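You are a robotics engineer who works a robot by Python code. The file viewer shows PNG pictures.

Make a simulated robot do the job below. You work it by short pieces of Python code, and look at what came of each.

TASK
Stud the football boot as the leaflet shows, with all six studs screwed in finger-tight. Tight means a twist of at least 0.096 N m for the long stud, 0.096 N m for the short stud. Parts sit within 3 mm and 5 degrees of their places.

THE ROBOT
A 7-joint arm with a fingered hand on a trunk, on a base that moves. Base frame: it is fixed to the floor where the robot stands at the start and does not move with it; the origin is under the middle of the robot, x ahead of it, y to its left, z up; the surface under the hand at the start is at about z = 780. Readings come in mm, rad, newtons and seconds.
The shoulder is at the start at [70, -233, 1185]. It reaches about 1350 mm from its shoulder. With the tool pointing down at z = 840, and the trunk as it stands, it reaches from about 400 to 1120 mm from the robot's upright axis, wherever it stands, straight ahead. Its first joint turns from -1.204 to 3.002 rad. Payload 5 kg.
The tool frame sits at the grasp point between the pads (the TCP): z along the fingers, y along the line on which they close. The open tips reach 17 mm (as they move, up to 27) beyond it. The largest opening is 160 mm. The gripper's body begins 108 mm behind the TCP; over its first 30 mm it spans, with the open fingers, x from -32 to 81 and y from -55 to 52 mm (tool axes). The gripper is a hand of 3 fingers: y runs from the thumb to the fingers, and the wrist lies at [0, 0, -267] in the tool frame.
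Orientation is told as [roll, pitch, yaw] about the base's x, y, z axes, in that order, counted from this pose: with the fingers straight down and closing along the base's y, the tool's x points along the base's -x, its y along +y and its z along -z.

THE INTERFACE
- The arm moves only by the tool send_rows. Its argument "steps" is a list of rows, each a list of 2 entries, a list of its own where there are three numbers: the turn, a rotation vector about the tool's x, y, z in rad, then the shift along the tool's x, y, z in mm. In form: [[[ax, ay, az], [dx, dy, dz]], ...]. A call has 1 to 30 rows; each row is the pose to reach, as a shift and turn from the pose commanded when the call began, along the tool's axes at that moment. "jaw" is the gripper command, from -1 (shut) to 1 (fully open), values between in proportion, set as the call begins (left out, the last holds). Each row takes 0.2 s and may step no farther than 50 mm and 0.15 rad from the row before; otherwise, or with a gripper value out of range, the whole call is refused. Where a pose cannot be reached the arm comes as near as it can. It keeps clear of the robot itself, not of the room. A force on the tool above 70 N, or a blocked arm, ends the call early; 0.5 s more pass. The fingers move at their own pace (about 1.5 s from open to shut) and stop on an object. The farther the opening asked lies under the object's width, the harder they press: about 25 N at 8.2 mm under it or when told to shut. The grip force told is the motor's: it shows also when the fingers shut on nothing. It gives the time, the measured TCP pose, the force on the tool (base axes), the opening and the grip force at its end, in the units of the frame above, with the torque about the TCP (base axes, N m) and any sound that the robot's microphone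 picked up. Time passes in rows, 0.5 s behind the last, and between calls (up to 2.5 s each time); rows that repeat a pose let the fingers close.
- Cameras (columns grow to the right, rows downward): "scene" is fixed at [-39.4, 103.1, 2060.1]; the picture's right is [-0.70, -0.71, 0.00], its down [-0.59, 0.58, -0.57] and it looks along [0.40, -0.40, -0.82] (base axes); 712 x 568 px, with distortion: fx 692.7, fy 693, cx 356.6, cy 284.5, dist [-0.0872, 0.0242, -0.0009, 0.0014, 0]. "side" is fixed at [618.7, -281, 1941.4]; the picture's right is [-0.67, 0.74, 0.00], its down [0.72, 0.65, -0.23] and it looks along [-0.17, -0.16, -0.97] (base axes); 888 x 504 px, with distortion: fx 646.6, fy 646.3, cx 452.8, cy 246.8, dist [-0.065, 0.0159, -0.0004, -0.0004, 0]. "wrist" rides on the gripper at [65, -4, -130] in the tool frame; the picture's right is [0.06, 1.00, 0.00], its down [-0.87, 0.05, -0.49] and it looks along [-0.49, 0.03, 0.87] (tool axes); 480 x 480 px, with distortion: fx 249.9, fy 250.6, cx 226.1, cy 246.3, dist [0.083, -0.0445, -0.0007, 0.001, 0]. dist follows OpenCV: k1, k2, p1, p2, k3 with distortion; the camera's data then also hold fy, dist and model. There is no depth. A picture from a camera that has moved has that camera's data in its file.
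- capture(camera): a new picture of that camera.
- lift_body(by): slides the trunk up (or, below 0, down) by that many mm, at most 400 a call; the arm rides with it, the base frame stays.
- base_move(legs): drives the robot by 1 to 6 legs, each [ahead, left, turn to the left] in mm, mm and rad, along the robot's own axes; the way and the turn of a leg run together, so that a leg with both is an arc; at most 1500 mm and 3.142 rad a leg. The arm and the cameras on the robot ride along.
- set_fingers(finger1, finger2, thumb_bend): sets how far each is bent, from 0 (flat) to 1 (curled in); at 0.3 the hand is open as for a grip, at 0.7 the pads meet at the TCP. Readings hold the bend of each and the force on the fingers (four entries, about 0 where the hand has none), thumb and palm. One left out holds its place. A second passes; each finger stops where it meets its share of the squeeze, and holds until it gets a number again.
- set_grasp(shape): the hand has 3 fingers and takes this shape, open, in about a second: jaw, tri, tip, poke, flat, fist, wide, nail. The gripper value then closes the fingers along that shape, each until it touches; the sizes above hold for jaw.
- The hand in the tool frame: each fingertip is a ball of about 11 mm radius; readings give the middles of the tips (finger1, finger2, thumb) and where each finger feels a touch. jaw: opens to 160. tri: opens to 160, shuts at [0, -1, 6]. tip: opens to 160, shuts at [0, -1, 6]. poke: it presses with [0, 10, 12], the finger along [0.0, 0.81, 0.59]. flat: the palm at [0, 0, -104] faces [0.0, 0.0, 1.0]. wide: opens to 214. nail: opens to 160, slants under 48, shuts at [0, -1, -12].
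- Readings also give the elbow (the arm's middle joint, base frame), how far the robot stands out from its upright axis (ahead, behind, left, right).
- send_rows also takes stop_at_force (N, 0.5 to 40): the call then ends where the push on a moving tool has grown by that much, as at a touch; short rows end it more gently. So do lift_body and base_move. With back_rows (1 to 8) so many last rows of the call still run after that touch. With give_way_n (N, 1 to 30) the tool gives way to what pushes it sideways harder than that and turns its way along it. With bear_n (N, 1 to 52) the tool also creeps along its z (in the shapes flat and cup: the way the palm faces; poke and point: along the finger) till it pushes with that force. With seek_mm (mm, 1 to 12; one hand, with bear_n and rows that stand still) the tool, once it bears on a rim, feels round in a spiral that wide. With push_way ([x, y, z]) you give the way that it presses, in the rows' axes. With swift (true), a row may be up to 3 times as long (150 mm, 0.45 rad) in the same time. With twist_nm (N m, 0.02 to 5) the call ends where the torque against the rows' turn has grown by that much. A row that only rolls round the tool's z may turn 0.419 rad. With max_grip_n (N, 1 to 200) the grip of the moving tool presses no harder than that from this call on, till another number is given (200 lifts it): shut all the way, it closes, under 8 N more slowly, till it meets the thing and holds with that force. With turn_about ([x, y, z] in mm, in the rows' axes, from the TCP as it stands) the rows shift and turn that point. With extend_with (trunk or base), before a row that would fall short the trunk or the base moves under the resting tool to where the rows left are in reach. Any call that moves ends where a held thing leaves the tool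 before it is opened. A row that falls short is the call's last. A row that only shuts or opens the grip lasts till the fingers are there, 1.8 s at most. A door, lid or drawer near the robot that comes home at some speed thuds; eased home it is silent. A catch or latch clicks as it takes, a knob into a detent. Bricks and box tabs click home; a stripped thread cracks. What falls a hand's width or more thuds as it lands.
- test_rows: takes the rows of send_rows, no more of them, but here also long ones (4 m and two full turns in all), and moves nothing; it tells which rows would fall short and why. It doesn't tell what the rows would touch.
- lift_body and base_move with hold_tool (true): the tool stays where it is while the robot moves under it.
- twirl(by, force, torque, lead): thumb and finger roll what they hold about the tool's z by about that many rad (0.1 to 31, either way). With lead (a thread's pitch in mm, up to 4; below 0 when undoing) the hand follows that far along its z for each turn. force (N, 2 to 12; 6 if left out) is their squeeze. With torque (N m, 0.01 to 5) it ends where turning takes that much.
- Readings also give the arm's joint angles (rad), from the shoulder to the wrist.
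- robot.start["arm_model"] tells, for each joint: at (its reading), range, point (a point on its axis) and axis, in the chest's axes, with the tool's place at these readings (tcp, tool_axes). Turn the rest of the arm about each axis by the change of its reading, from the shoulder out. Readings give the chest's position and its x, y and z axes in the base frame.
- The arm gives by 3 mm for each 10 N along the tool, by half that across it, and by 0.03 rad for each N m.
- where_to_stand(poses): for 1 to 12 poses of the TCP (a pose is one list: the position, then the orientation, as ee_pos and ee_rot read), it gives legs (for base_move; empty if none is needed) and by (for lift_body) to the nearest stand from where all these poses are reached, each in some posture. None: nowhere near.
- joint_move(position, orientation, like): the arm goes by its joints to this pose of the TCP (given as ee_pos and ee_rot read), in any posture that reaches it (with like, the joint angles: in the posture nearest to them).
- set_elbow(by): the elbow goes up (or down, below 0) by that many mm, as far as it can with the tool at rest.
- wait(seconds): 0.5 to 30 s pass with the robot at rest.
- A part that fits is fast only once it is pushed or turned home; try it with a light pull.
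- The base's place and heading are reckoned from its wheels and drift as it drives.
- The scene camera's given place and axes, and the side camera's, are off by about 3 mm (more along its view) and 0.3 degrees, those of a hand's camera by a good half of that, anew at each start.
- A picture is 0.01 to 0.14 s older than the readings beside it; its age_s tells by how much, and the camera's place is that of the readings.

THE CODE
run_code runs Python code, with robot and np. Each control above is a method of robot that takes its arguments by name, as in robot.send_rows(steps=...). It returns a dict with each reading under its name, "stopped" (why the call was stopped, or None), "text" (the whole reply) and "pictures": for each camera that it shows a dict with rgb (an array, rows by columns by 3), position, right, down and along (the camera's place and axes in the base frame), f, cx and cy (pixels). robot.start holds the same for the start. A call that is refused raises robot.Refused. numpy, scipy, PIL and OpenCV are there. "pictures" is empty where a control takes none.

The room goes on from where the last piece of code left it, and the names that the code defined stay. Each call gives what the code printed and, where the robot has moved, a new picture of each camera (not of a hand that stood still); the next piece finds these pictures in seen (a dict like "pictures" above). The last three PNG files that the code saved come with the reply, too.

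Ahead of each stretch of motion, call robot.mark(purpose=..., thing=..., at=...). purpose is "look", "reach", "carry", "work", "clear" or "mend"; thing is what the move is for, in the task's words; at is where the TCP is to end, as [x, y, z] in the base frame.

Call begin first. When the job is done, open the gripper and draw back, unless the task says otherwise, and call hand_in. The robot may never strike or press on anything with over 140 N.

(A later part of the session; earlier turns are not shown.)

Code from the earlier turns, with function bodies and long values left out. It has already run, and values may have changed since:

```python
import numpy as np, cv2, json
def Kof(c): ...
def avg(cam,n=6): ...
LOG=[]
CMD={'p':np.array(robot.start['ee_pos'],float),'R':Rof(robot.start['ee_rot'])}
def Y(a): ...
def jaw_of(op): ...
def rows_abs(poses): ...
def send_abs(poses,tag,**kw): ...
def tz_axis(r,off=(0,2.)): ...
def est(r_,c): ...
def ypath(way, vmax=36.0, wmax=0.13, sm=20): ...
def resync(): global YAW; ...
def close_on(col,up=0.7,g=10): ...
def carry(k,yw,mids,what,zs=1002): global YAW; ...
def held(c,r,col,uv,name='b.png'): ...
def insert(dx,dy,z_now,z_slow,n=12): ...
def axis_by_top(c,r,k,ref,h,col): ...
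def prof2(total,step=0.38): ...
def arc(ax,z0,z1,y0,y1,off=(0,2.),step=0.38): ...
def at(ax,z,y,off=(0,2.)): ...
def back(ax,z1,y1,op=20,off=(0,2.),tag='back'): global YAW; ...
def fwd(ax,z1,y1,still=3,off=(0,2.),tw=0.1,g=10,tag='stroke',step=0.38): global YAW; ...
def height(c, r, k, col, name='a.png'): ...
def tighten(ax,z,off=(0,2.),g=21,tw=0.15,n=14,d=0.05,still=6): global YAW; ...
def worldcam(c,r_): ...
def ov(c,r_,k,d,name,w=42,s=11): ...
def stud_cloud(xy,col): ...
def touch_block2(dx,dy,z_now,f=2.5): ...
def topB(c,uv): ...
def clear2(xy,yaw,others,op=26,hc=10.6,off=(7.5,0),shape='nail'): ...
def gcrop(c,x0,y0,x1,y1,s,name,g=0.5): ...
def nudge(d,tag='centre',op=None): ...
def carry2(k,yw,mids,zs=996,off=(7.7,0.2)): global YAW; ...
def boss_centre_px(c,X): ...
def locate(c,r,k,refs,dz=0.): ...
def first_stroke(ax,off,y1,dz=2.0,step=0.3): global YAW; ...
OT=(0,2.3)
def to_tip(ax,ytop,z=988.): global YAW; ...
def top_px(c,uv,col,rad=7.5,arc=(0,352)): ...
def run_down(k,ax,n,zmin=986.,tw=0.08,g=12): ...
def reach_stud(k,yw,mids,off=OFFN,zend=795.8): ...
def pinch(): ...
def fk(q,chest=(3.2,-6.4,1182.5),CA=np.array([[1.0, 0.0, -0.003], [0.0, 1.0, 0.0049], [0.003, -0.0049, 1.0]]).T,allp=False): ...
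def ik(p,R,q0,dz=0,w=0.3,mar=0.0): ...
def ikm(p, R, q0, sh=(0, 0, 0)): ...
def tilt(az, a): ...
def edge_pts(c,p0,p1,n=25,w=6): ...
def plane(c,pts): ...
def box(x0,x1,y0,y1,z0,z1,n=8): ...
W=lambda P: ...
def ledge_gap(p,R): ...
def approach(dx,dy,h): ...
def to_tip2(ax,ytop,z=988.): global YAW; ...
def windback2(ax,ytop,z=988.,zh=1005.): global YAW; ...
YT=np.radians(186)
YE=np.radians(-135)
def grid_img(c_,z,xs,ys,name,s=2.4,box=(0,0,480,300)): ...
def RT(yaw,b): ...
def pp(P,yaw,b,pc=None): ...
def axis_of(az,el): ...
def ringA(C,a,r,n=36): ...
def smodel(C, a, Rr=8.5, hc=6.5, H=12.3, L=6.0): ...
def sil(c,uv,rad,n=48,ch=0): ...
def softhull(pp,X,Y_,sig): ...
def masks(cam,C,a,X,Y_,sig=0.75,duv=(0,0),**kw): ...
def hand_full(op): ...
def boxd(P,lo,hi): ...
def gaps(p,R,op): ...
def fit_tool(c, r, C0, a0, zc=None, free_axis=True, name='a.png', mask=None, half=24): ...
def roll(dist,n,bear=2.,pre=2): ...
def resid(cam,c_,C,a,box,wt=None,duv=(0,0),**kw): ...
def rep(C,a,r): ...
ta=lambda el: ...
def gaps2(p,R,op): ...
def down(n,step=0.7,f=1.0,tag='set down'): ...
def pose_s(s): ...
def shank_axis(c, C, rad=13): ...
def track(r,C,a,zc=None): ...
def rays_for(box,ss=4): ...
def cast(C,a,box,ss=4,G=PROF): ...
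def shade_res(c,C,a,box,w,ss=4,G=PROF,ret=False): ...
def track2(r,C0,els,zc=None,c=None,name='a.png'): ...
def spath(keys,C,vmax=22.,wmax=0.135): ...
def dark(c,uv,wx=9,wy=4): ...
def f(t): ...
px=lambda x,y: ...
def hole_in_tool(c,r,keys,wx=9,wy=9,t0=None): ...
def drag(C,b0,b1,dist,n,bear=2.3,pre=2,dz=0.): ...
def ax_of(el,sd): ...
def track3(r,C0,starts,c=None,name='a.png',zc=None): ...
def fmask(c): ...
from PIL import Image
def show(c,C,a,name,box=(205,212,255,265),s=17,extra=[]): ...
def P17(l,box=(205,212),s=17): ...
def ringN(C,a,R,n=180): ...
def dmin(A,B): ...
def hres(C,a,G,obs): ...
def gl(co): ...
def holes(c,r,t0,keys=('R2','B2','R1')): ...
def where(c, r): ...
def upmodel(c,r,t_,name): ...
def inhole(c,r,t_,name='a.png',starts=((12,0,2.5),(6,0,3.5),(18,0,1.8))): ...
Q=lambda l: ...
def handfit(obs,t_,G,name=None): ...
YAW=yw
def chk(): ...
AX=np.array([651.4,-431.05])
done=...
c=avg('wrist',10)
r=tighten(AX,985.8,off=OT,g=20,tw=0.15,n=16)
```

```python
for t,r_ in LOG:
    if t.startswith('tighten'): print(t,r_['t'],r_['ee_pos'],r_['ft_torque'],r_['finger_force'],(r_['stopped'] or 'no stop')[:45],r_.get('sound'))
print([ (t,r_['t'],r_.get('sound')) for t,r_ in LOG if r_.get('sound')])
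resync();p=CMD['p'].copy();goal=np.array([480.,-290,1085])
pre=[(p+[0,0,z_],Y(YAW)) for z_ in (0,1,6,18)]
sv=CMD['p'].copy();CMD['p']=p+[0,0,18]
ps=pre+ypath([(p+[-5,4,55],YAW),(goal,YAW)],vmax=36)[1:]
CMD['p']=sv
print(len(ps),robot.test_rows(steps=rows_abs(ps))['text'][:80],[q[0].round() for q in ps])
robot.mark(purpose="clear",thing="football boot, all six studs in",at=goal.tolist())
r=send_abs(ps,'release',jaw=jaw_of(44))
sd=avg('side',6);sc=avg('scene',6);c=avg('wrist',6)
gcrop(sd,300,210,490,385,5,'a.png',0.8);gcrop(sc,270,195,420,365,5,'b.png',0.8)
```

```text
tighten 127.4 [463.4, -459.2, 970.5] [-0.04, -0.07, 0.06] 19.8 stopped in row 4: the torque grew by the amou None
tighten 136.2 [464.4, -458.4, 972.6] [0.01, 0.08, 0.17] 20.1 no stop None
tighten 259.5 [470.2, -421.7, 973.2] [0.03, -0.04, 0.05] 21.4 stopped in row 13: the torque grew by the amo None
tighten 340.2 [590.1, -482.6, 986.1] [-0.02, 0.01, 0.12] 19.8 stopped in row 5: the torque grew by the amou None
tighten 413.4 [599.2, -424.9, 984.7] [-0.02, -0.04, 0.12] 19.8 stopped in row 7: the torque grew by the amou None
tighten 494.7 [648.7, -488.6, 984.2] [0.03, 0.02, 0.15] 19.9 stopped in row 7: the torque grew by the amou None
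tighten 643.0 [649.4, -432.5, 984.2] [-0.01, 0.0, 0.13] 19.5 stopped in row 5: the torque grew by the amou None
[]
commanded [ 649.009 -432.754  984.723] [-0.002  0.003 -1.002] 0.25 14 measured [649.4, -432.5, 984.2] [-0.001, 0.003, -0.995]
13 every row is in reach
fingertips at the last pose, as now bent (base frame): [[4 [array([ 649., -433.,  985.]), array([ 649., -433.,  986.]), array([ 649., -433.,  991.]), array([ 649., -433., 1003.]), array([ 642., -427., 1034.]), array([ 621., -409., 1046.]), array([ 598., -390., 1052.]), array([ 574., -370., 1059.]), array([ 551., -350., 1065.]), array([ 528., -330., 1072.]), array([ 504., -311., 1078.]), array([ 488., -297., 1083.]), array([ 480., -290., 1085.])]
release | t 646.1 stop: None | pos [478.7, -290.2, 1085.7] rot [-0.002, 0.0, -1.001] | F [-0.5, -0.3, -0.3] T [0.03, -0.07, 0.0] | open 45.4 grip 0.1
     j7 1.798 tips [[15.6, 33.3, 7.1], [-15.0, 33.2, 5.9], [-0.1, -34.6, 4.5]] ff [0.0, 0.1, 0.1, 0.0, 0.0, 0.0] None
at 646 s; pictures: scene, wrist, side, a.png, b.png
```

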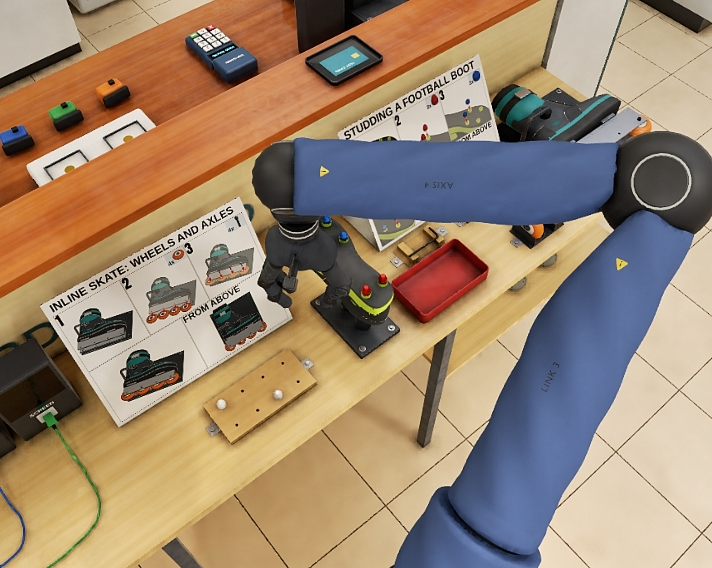

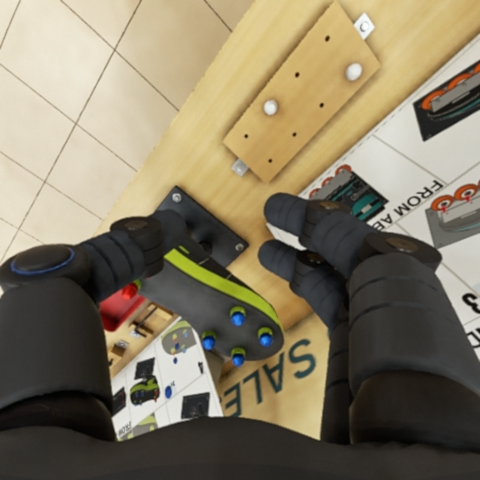

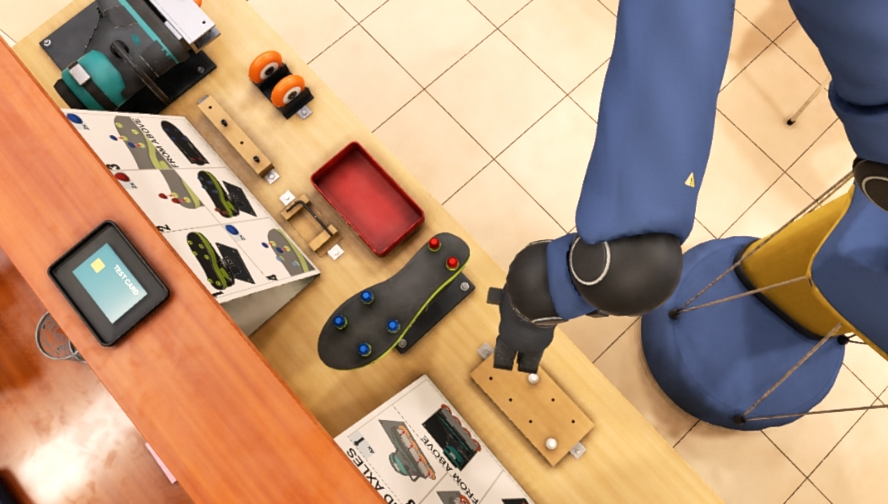

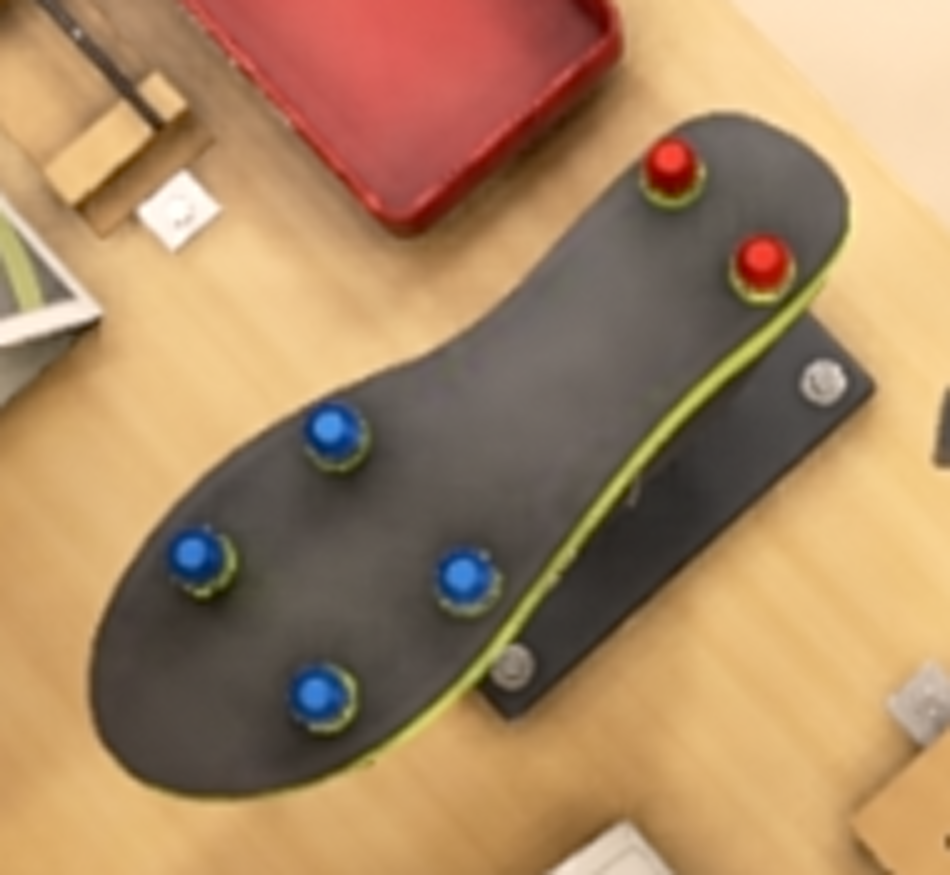

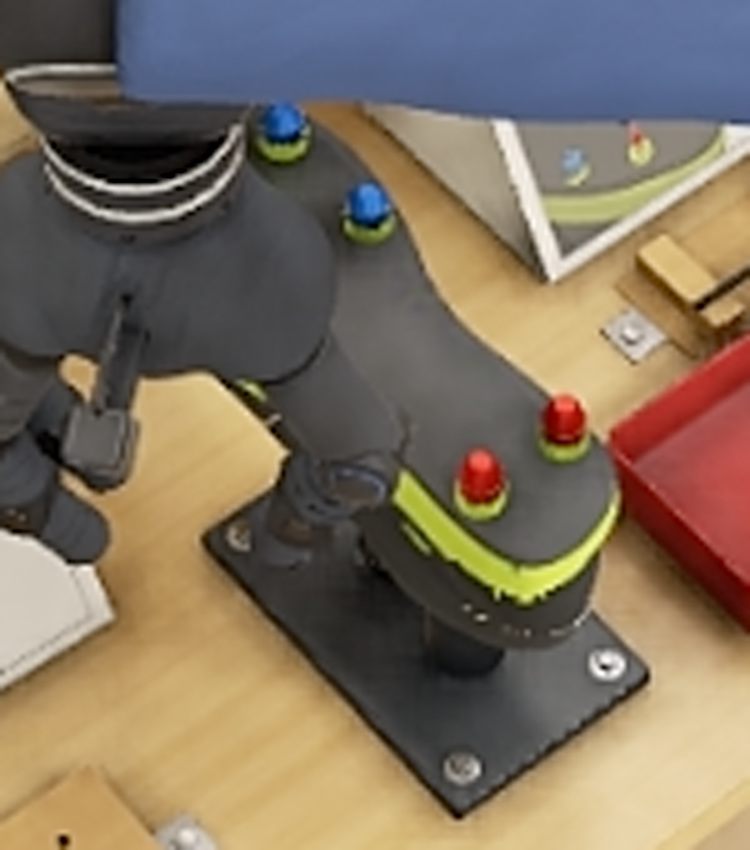

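```python
for i,(t,r_) in enumerate(LOG[:137]):
    if 95<r_['t']<140 or 225<r_['t']<264 or 325<r_['t']<344 or 400<r_['t']<416:
        print(i,t,r_['t'],r_['ee_pos'],round(np.degrees(r_['ee_rot'][2])),'F',r_['wrist_force'],'T',r_['ft_torque'],'op',r_['opening'],r_['finger_force'],r_.get('shape'),'j7',r_['joint angles'][6],r_.get('finger forces')[:5],(r_['stopped'] or '')[:36])
```

```text
22 stroke 97.0 [464.4, -461.7, 972.0] -106 F [-2.6, -1.6, 3.0] T [0.01, -0.01, 0.03] op 2.1 10.2 nail j7 2.84 [5.4, 5.6, 0.0, 0.0, 9.4] 
23 wind back 102.6 [464.2, -460.2, 972.0] -145 F [-0.1, -0.4, 0.0] T [0.01, -0.01, 0.01] op 25.3 0.1 nail j7 -2.765 [0.1, 0.1, 0.0, 0.0, 0.0] 
24 stroke 108.5 [464.3, -460.5, 971.6] -106 F [1.0, -0.7, 2.9] T [0.03, -0.01, 0.0] op 1.1 10.2 nail j7 2.838 [10.3, 7.5, 0.1, 0.0, 8.2] 
25 wind back 113.2 [464.6, -460.5, 971.1] -145 F [0.1, 0.2, 0.2] T [0.01, -0.02, 0.03] op 24.2 0.0 nail j7 -2.766 [0.0, 0.1, 0.1, 0.0, 0.0] 
26 stroke 119.0 [463.3, -460.1, 970.6] -106 F [-2.7, 7.2, 5.5] T [-0.14, -0.01, 0.08] op 0.7 10.1 nail j7 2.841 [14.2, 7.5, 0.1, 0.1, 8.2] 
27 wind back 124.5 [464.6, -461.6, 970.8] -145 F [0.2, 0.0, 0.6] T [-0.02, 0.02, 0.0] op 23.6 0.1 nail j7 -2.761 [0.0, 0.0, 0.0, 0.0, 0.0] 
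28 firm grip 126.1 [463.0, -459.3, 970.3] -145 F [1.7, -1.3, 0.1] T [0.02, -0.05, -0.01] op 4.3 13.1 nail j7 -2.749 [8.9, 6.1, 0.1, 0.0, 10.9] 
29 tighten 127.4 [463.4, -459.2, 970.5] -150 F [-0.2, 1.0, 2.3] T [-0.04, -0.07, 0.06] op 3.4 19.8 nail j7 -2.656 [18.6, 14.7, 0.0, 0.0, 18.5] stopped in row 4: the torque grew by
30 ease 129.0 [463.0, -458.6, 971.4] -151 F [0.5, -0.2, -0.8] T [0.0, 0.0, -0.01] op 14.7 0.1 nail j7 -2.653 [0.0, 0.0, 0.0, 0.0, 0.0] 
31 firm grip 131.2 [462.8, -458.2, 971.5] -151 F [-1.3, 2.3, 1.6] T [-0.02, -0.01, 0.01] op 1.9 20.2 nail j7 -2.653 [10.6, 9.8, 0.0, 0.0, 15.7] 
32 tighten 136.2 [464.4, -458.4, 972.6] 175 F [1.7, 6.8, 2.6] T [0.01, 0.08, 0.17] op 0.0 20.1 nail j7 -2.054 [16.4, 9.5, 0.0, 0.0, 16.7] 
33 release 138.8 [464.6, -459.5, 1009.1] 175 F [0.6, -0.4, 0.3] T [-0.01, 0.02, -0.01] op 27.5 0.1 nail j7 -2.073 [0.0, 0.0, 0.0, 0.1, 0.1] 
67 back 227.0 [469.9, -420.6, 971.6] 115 F [1.3, -0.5, -0.2] T [-0.02, 0.05, 0.0] op 21.1 0.0 nail j7 -0.904 [0.0, 0.0, 0.0, 0.0, 0.0] 
68 stroke 229.7 [469.8, -422.0, 970.2] 37 F [-1.9, 3.0, 1.2] T [0.01, 0.0, 0.01] op 1.8 12.6 nail j7 0.452 [6.4, 8.1, 0.1, 0.0, 8.5] 
69 back 232.2 [469.4, -421.8, 971.9] 115 F [0.4, -1.2, 0.4] T [0.0, -0.01, 0.0] op 20.8 0.0 nail j7 -0.908 [0.0, 0.0, 0.0, 0.0, 0.0] 
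70 stroke 235.0 [469.2, -422.3, 972.6] 37 F [-1.5, 1.2, 1.9] T [0.04, 0.0, -0.03] op 2.0 12.7 nail j7 0.45 [7.5, 8.8, 0.0, 0.0, 9.3] 
71 back 237.3 [469.7, -420.9, 971.9] 115 F [0.3, 1.2, 0.8] T [0.0, 0.04, 0.06] op 20.4 0.0 nail j7 -0.908 [0.0, 0.1, 0.0, 0.0, 0.0] 
72 stroke 239.9 [470.0, -423.8, 972.0] 37 F [-0.7, 2.4, 1.7] T [0.02, 0.01, 0.02] op 2.6 13.2 nail j7 0.452 [6.7, 6.4, 0.0, 0.0, 8.7] 
73 back 242.2 [471.1, -421.0, 971.7] 115 F [1.1, -0.7, -0.5] T [0.03, -0.02, 0.02] op 20.2 0.1 nail j7 -0.908 [0.1, 0.0, 0.1, 0.0, 0.1] 
74 stroke 244.8 [470.2, -421.8, 971.9] 37 F [-1.1, 1.3, 0.9] T [0.05, 0.0, 0.0] op 1.3 12.7 nail j7 0.45 [8.3, 8.9, 0.0, 0.0, 10.2] 
75 back 247.4 [469.4, -419.5, 970.5] 115 F [-0.5, 0.5, 0.2] T [-0.01, 0.02, 0.03] op 20.8 0.1 nail j7 -0.908 [0.0, 0.0, 0.0, 0.1, 0.1] 
76 stroke 250.1 [468.5, -423.4, 971.7] 37 F [1.3, -1.4, 0.0] T [0.03, 0.01, 0.11] op 1.1 13.0 nail j7 0.454 [8.1, 5.6, 0.0, 0.0, 11.1] 
77 back 252.0 [470.4, -419.6, 971.1] 85 F [0.2, 0.3, -0.4] T [0.0, 0.04, 0.02] op 20.6 0.1 nail j7 -0.386 [0.0, 0.0, 0.0, 0.1, 0.0] 
78 firm grip 254.1 [470.8, -420.2, 971.7] 85 F [1.4, -1.2, 2.9] T [0.05, 0.02, 0.0] op 1.2 21.1 nail j7 -0.382 [8.8, 12.1, 0.0, 0.0, 16.7] 
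79 tighten 259.5 [470.2, -421.7, 973.2] 54 F [2.2, -1.4, 0.8] T [0.03, -0.04, 0.05] op 0.0 21.4 nail j7 0.157 [13.6, 17.5, 0.0, 0.1, 16.6] stopped in row 13: the torque grew b
80 release 260.9 [470.6, -423.1, 1003.4] 54 F [0.2, 0.1, 0.6] T [-0.01, 0.0, -0.04] op 26.7 0.1 nail j7 0.154 [0.0, 0.0, 0.1, 0.0, 0.1] 
81 to B1 263.9 [496.0, -251.9, 797.1] 90 F [-0.4, 0.0, 0.5] T [-0.01, 0.02, 0.0] op 26.0 0.1 nail j7 -0.066 [0.0, 0.1, 0.1, 0.1, 0.0] 
103 back 329.5 [593.0, -481.1, 984.4] -154 F [0.9, 0.2, 0.0] T [-0.03, 0.01, -0.02] op 21.9 0.1 tip j7 -2.672 [0.0, 0.0, 0.0, 0.1, 0.1] 
104 stroke 334.9 [589.7, -481.5, 984.8] -112 F [-2.6, 1.1, 1.1] T [-0.01, -0.01, 0.09] op 3.9 11.8 tip j7 2.815 [13.8, 8.0, 0.0, 0.1, 12.2] stopped in row 19: the torque grew b
105 back 336.4 [592.0, -483.8, 985.4] -50 F [-0.8, -0.9, -0.4] T [0.03, -0.02, -0.01] op 22.1 0.0 tip j7 1.74 [0.0, 0.1, 0.0, 0.0, 0.0] 
106 firm grip 338.5 [590.2, -484.0, 984.7] -50 F [-3.0, -2.0, -0.4] T [-0.03, 0.03, -0.01] op 3.7 19.6 tip j7 1.745 [8.9, 10.4, 0.1, 0.0, 19.6] 
107 tighten 340.2 [590.1, -482.6, 986.1] -62 F [-3.1, 0.4, 0.5] T [-0.02, 0.01, 0.12] op 3.1 19.8 tip j7 1.948 [19.2, 11.2, 0.0, 0.0, 18.6] stopped in row 5: the torque grew by
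108 release 341.6 [589.6, -482.4, 1021.2] -62 F [0.7, 0.0, -0.5] T [0.02, 0.02, 0.0] op 40.2 0.0 tip j7 1.936 [0.1, 0.0, 0.0, 0.0, 0.0] 
109 nail 342.5 [589.5, -482.5, 1020.7] -62 F [0.6, -0.3, 0.6] T [-0.04, -0.04, 0.01] op 159.4 0.1 nail j7 1.936 [0.1, 0.1, 0.0, 0.0, 0.0] 
127 back 401.6 [597.5, -419.2, 986.2] -154 F [0.2, 0.2, 0.4] T [0.01, 0.01, 0.0] op 21.3 0.0 tip j7 -2.562 [0.1, 0.0, 0.0, 0.0, 0.0] 
128 stroke 406.6 [595.8, -418.6, 984.1] -111 F [-3.0, 4.3, 0.9] T [-0.04, 0.02, 0.12] op 3.9 11.4 tip j7 2.934 [13.6, 8.2, 0.0, 0.0, 12.1] stopped in row 19: the torque grew b
129 back 408.9 [599.4, -424.9, 986.9] 25 F [-0.2, 0.1, 0.1] T [-0.01, -0.04, 0.01] op 22.5 0.1 tip j7 0.565 [0.1, 0.0, 0.1, 0.0, 0.0] 
130 firm grip 411.0 [601.4, -424.4, 985.6] 25 F [2.2, -3.9, -0.3] T [0.01, 0.02, 0.02] op 5.1 20.1 tip j7 0.569 [8.8, 8.6, 0.0, 0.0, 18.8] 
131 tighten 413.4 [599.2, -424.9, 984.7] 8 F [1.3, -3.6, 1.0] T [-0.02, -0.04, 0.12] op 4.2 19.8 tip j7 0.864 [16.2, 9.7, 0.0, 0.0, 19.3] stopped in row 7: the torque grew by
132 release 414.8 [600.6, -425.7, 1018.8] 8 F [0.2, 0.3, 0.7] T [-0.02, 0.04, -0.01] op 41.2 0.0 tip j7 0.848 [0.0, 0.0, 0.0, 0.1, 0.0] 
133 nail 415.7 [600.4, -425.8, 1018.8] 8 F [0.1, -0.5, 0.2] T [-0.01, 0.0, 0.01] op 159.2 0.1 nail j7 0.848 [0.0, 0.0, 0.0, 0.0, 0.1]
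at 646 s; pictures: none, as the robot has not moved
```

```python
st=robot.start['pictures']
Image.fromarray(np.concatenate([st['side']['rgb'],sd['rgb']],0)).save('a.png')
Image.fromarray(np.concatenate([st['scene']['rgb'],sc['rgb']],1)).save('b.png')
gcrop(c,100,240,310,400,5,'c.png',0.75)
```

```text
at 646 s; pictures: a.png, b.png, c.png
```

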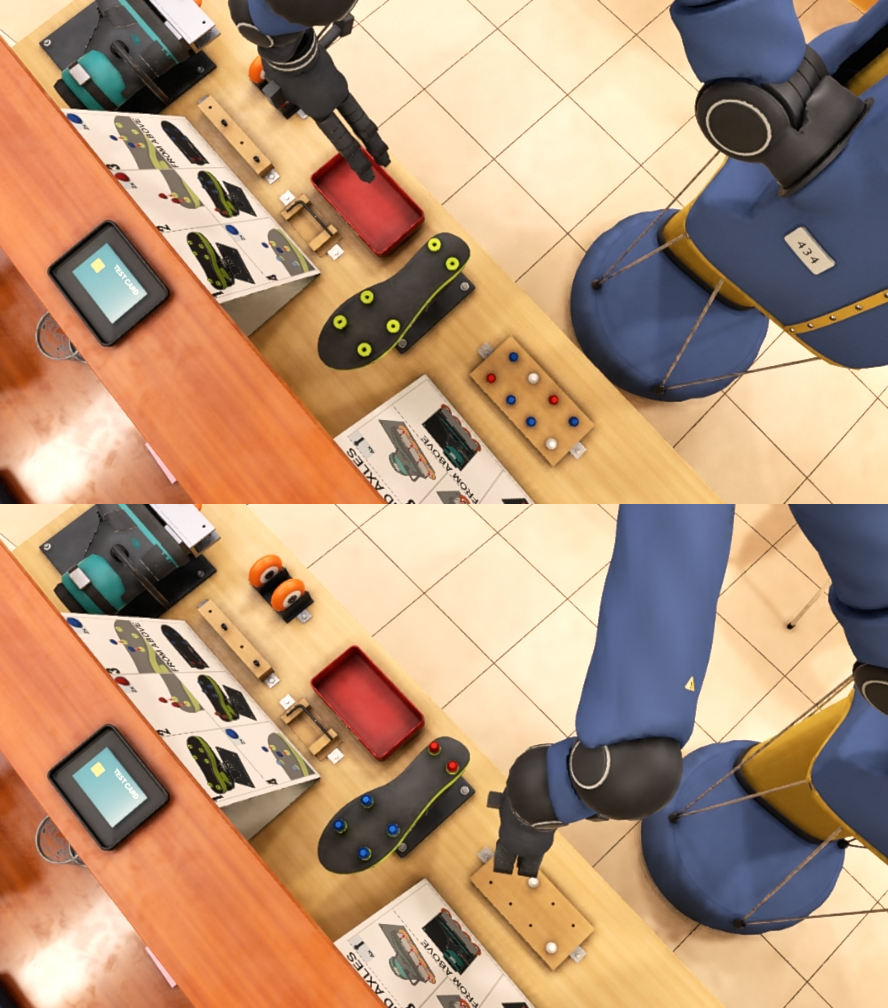

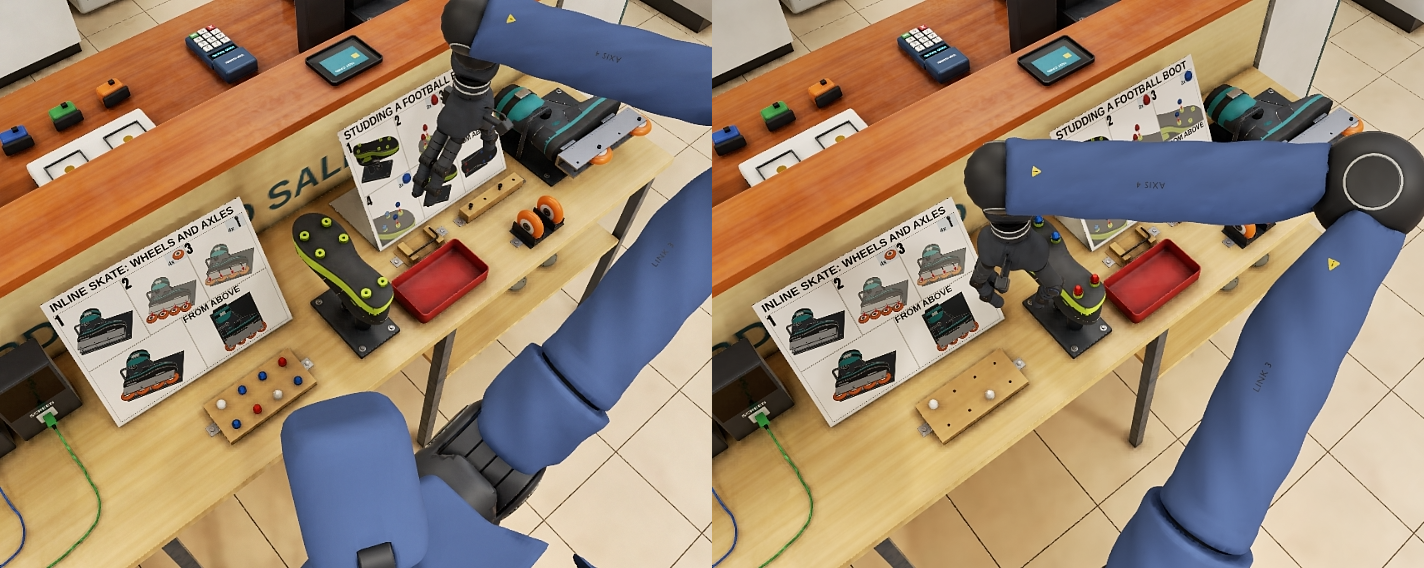

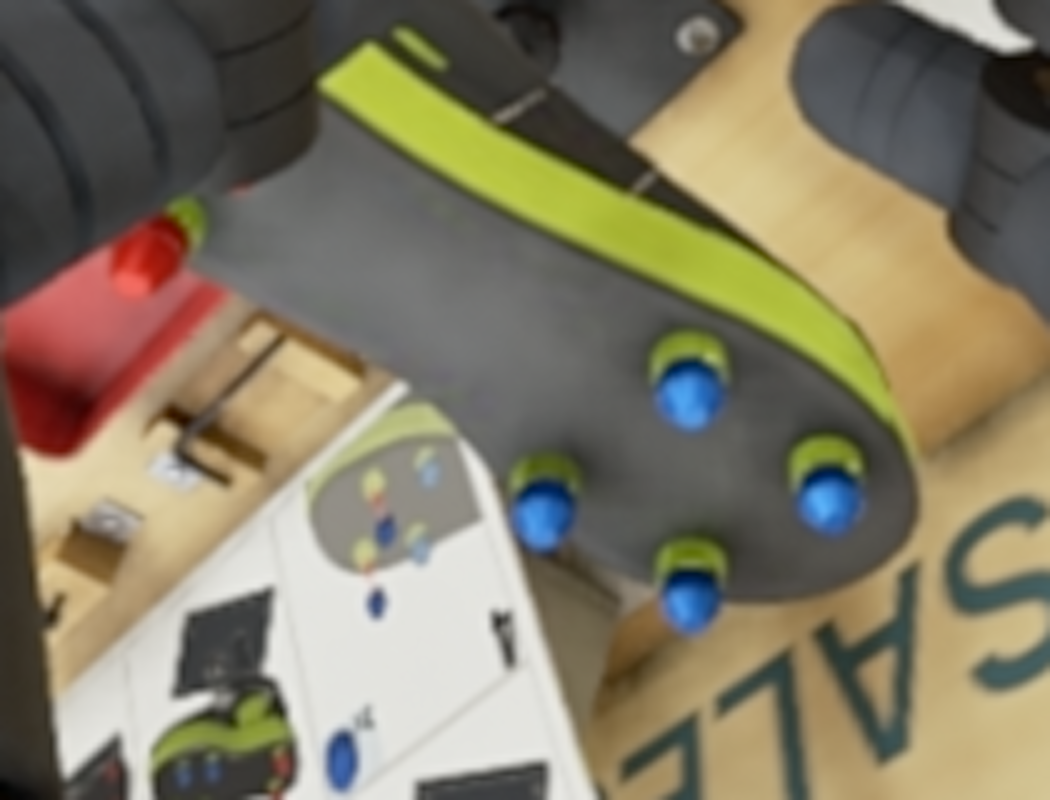

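Request:
hand_in()

```text
Handed in.
```

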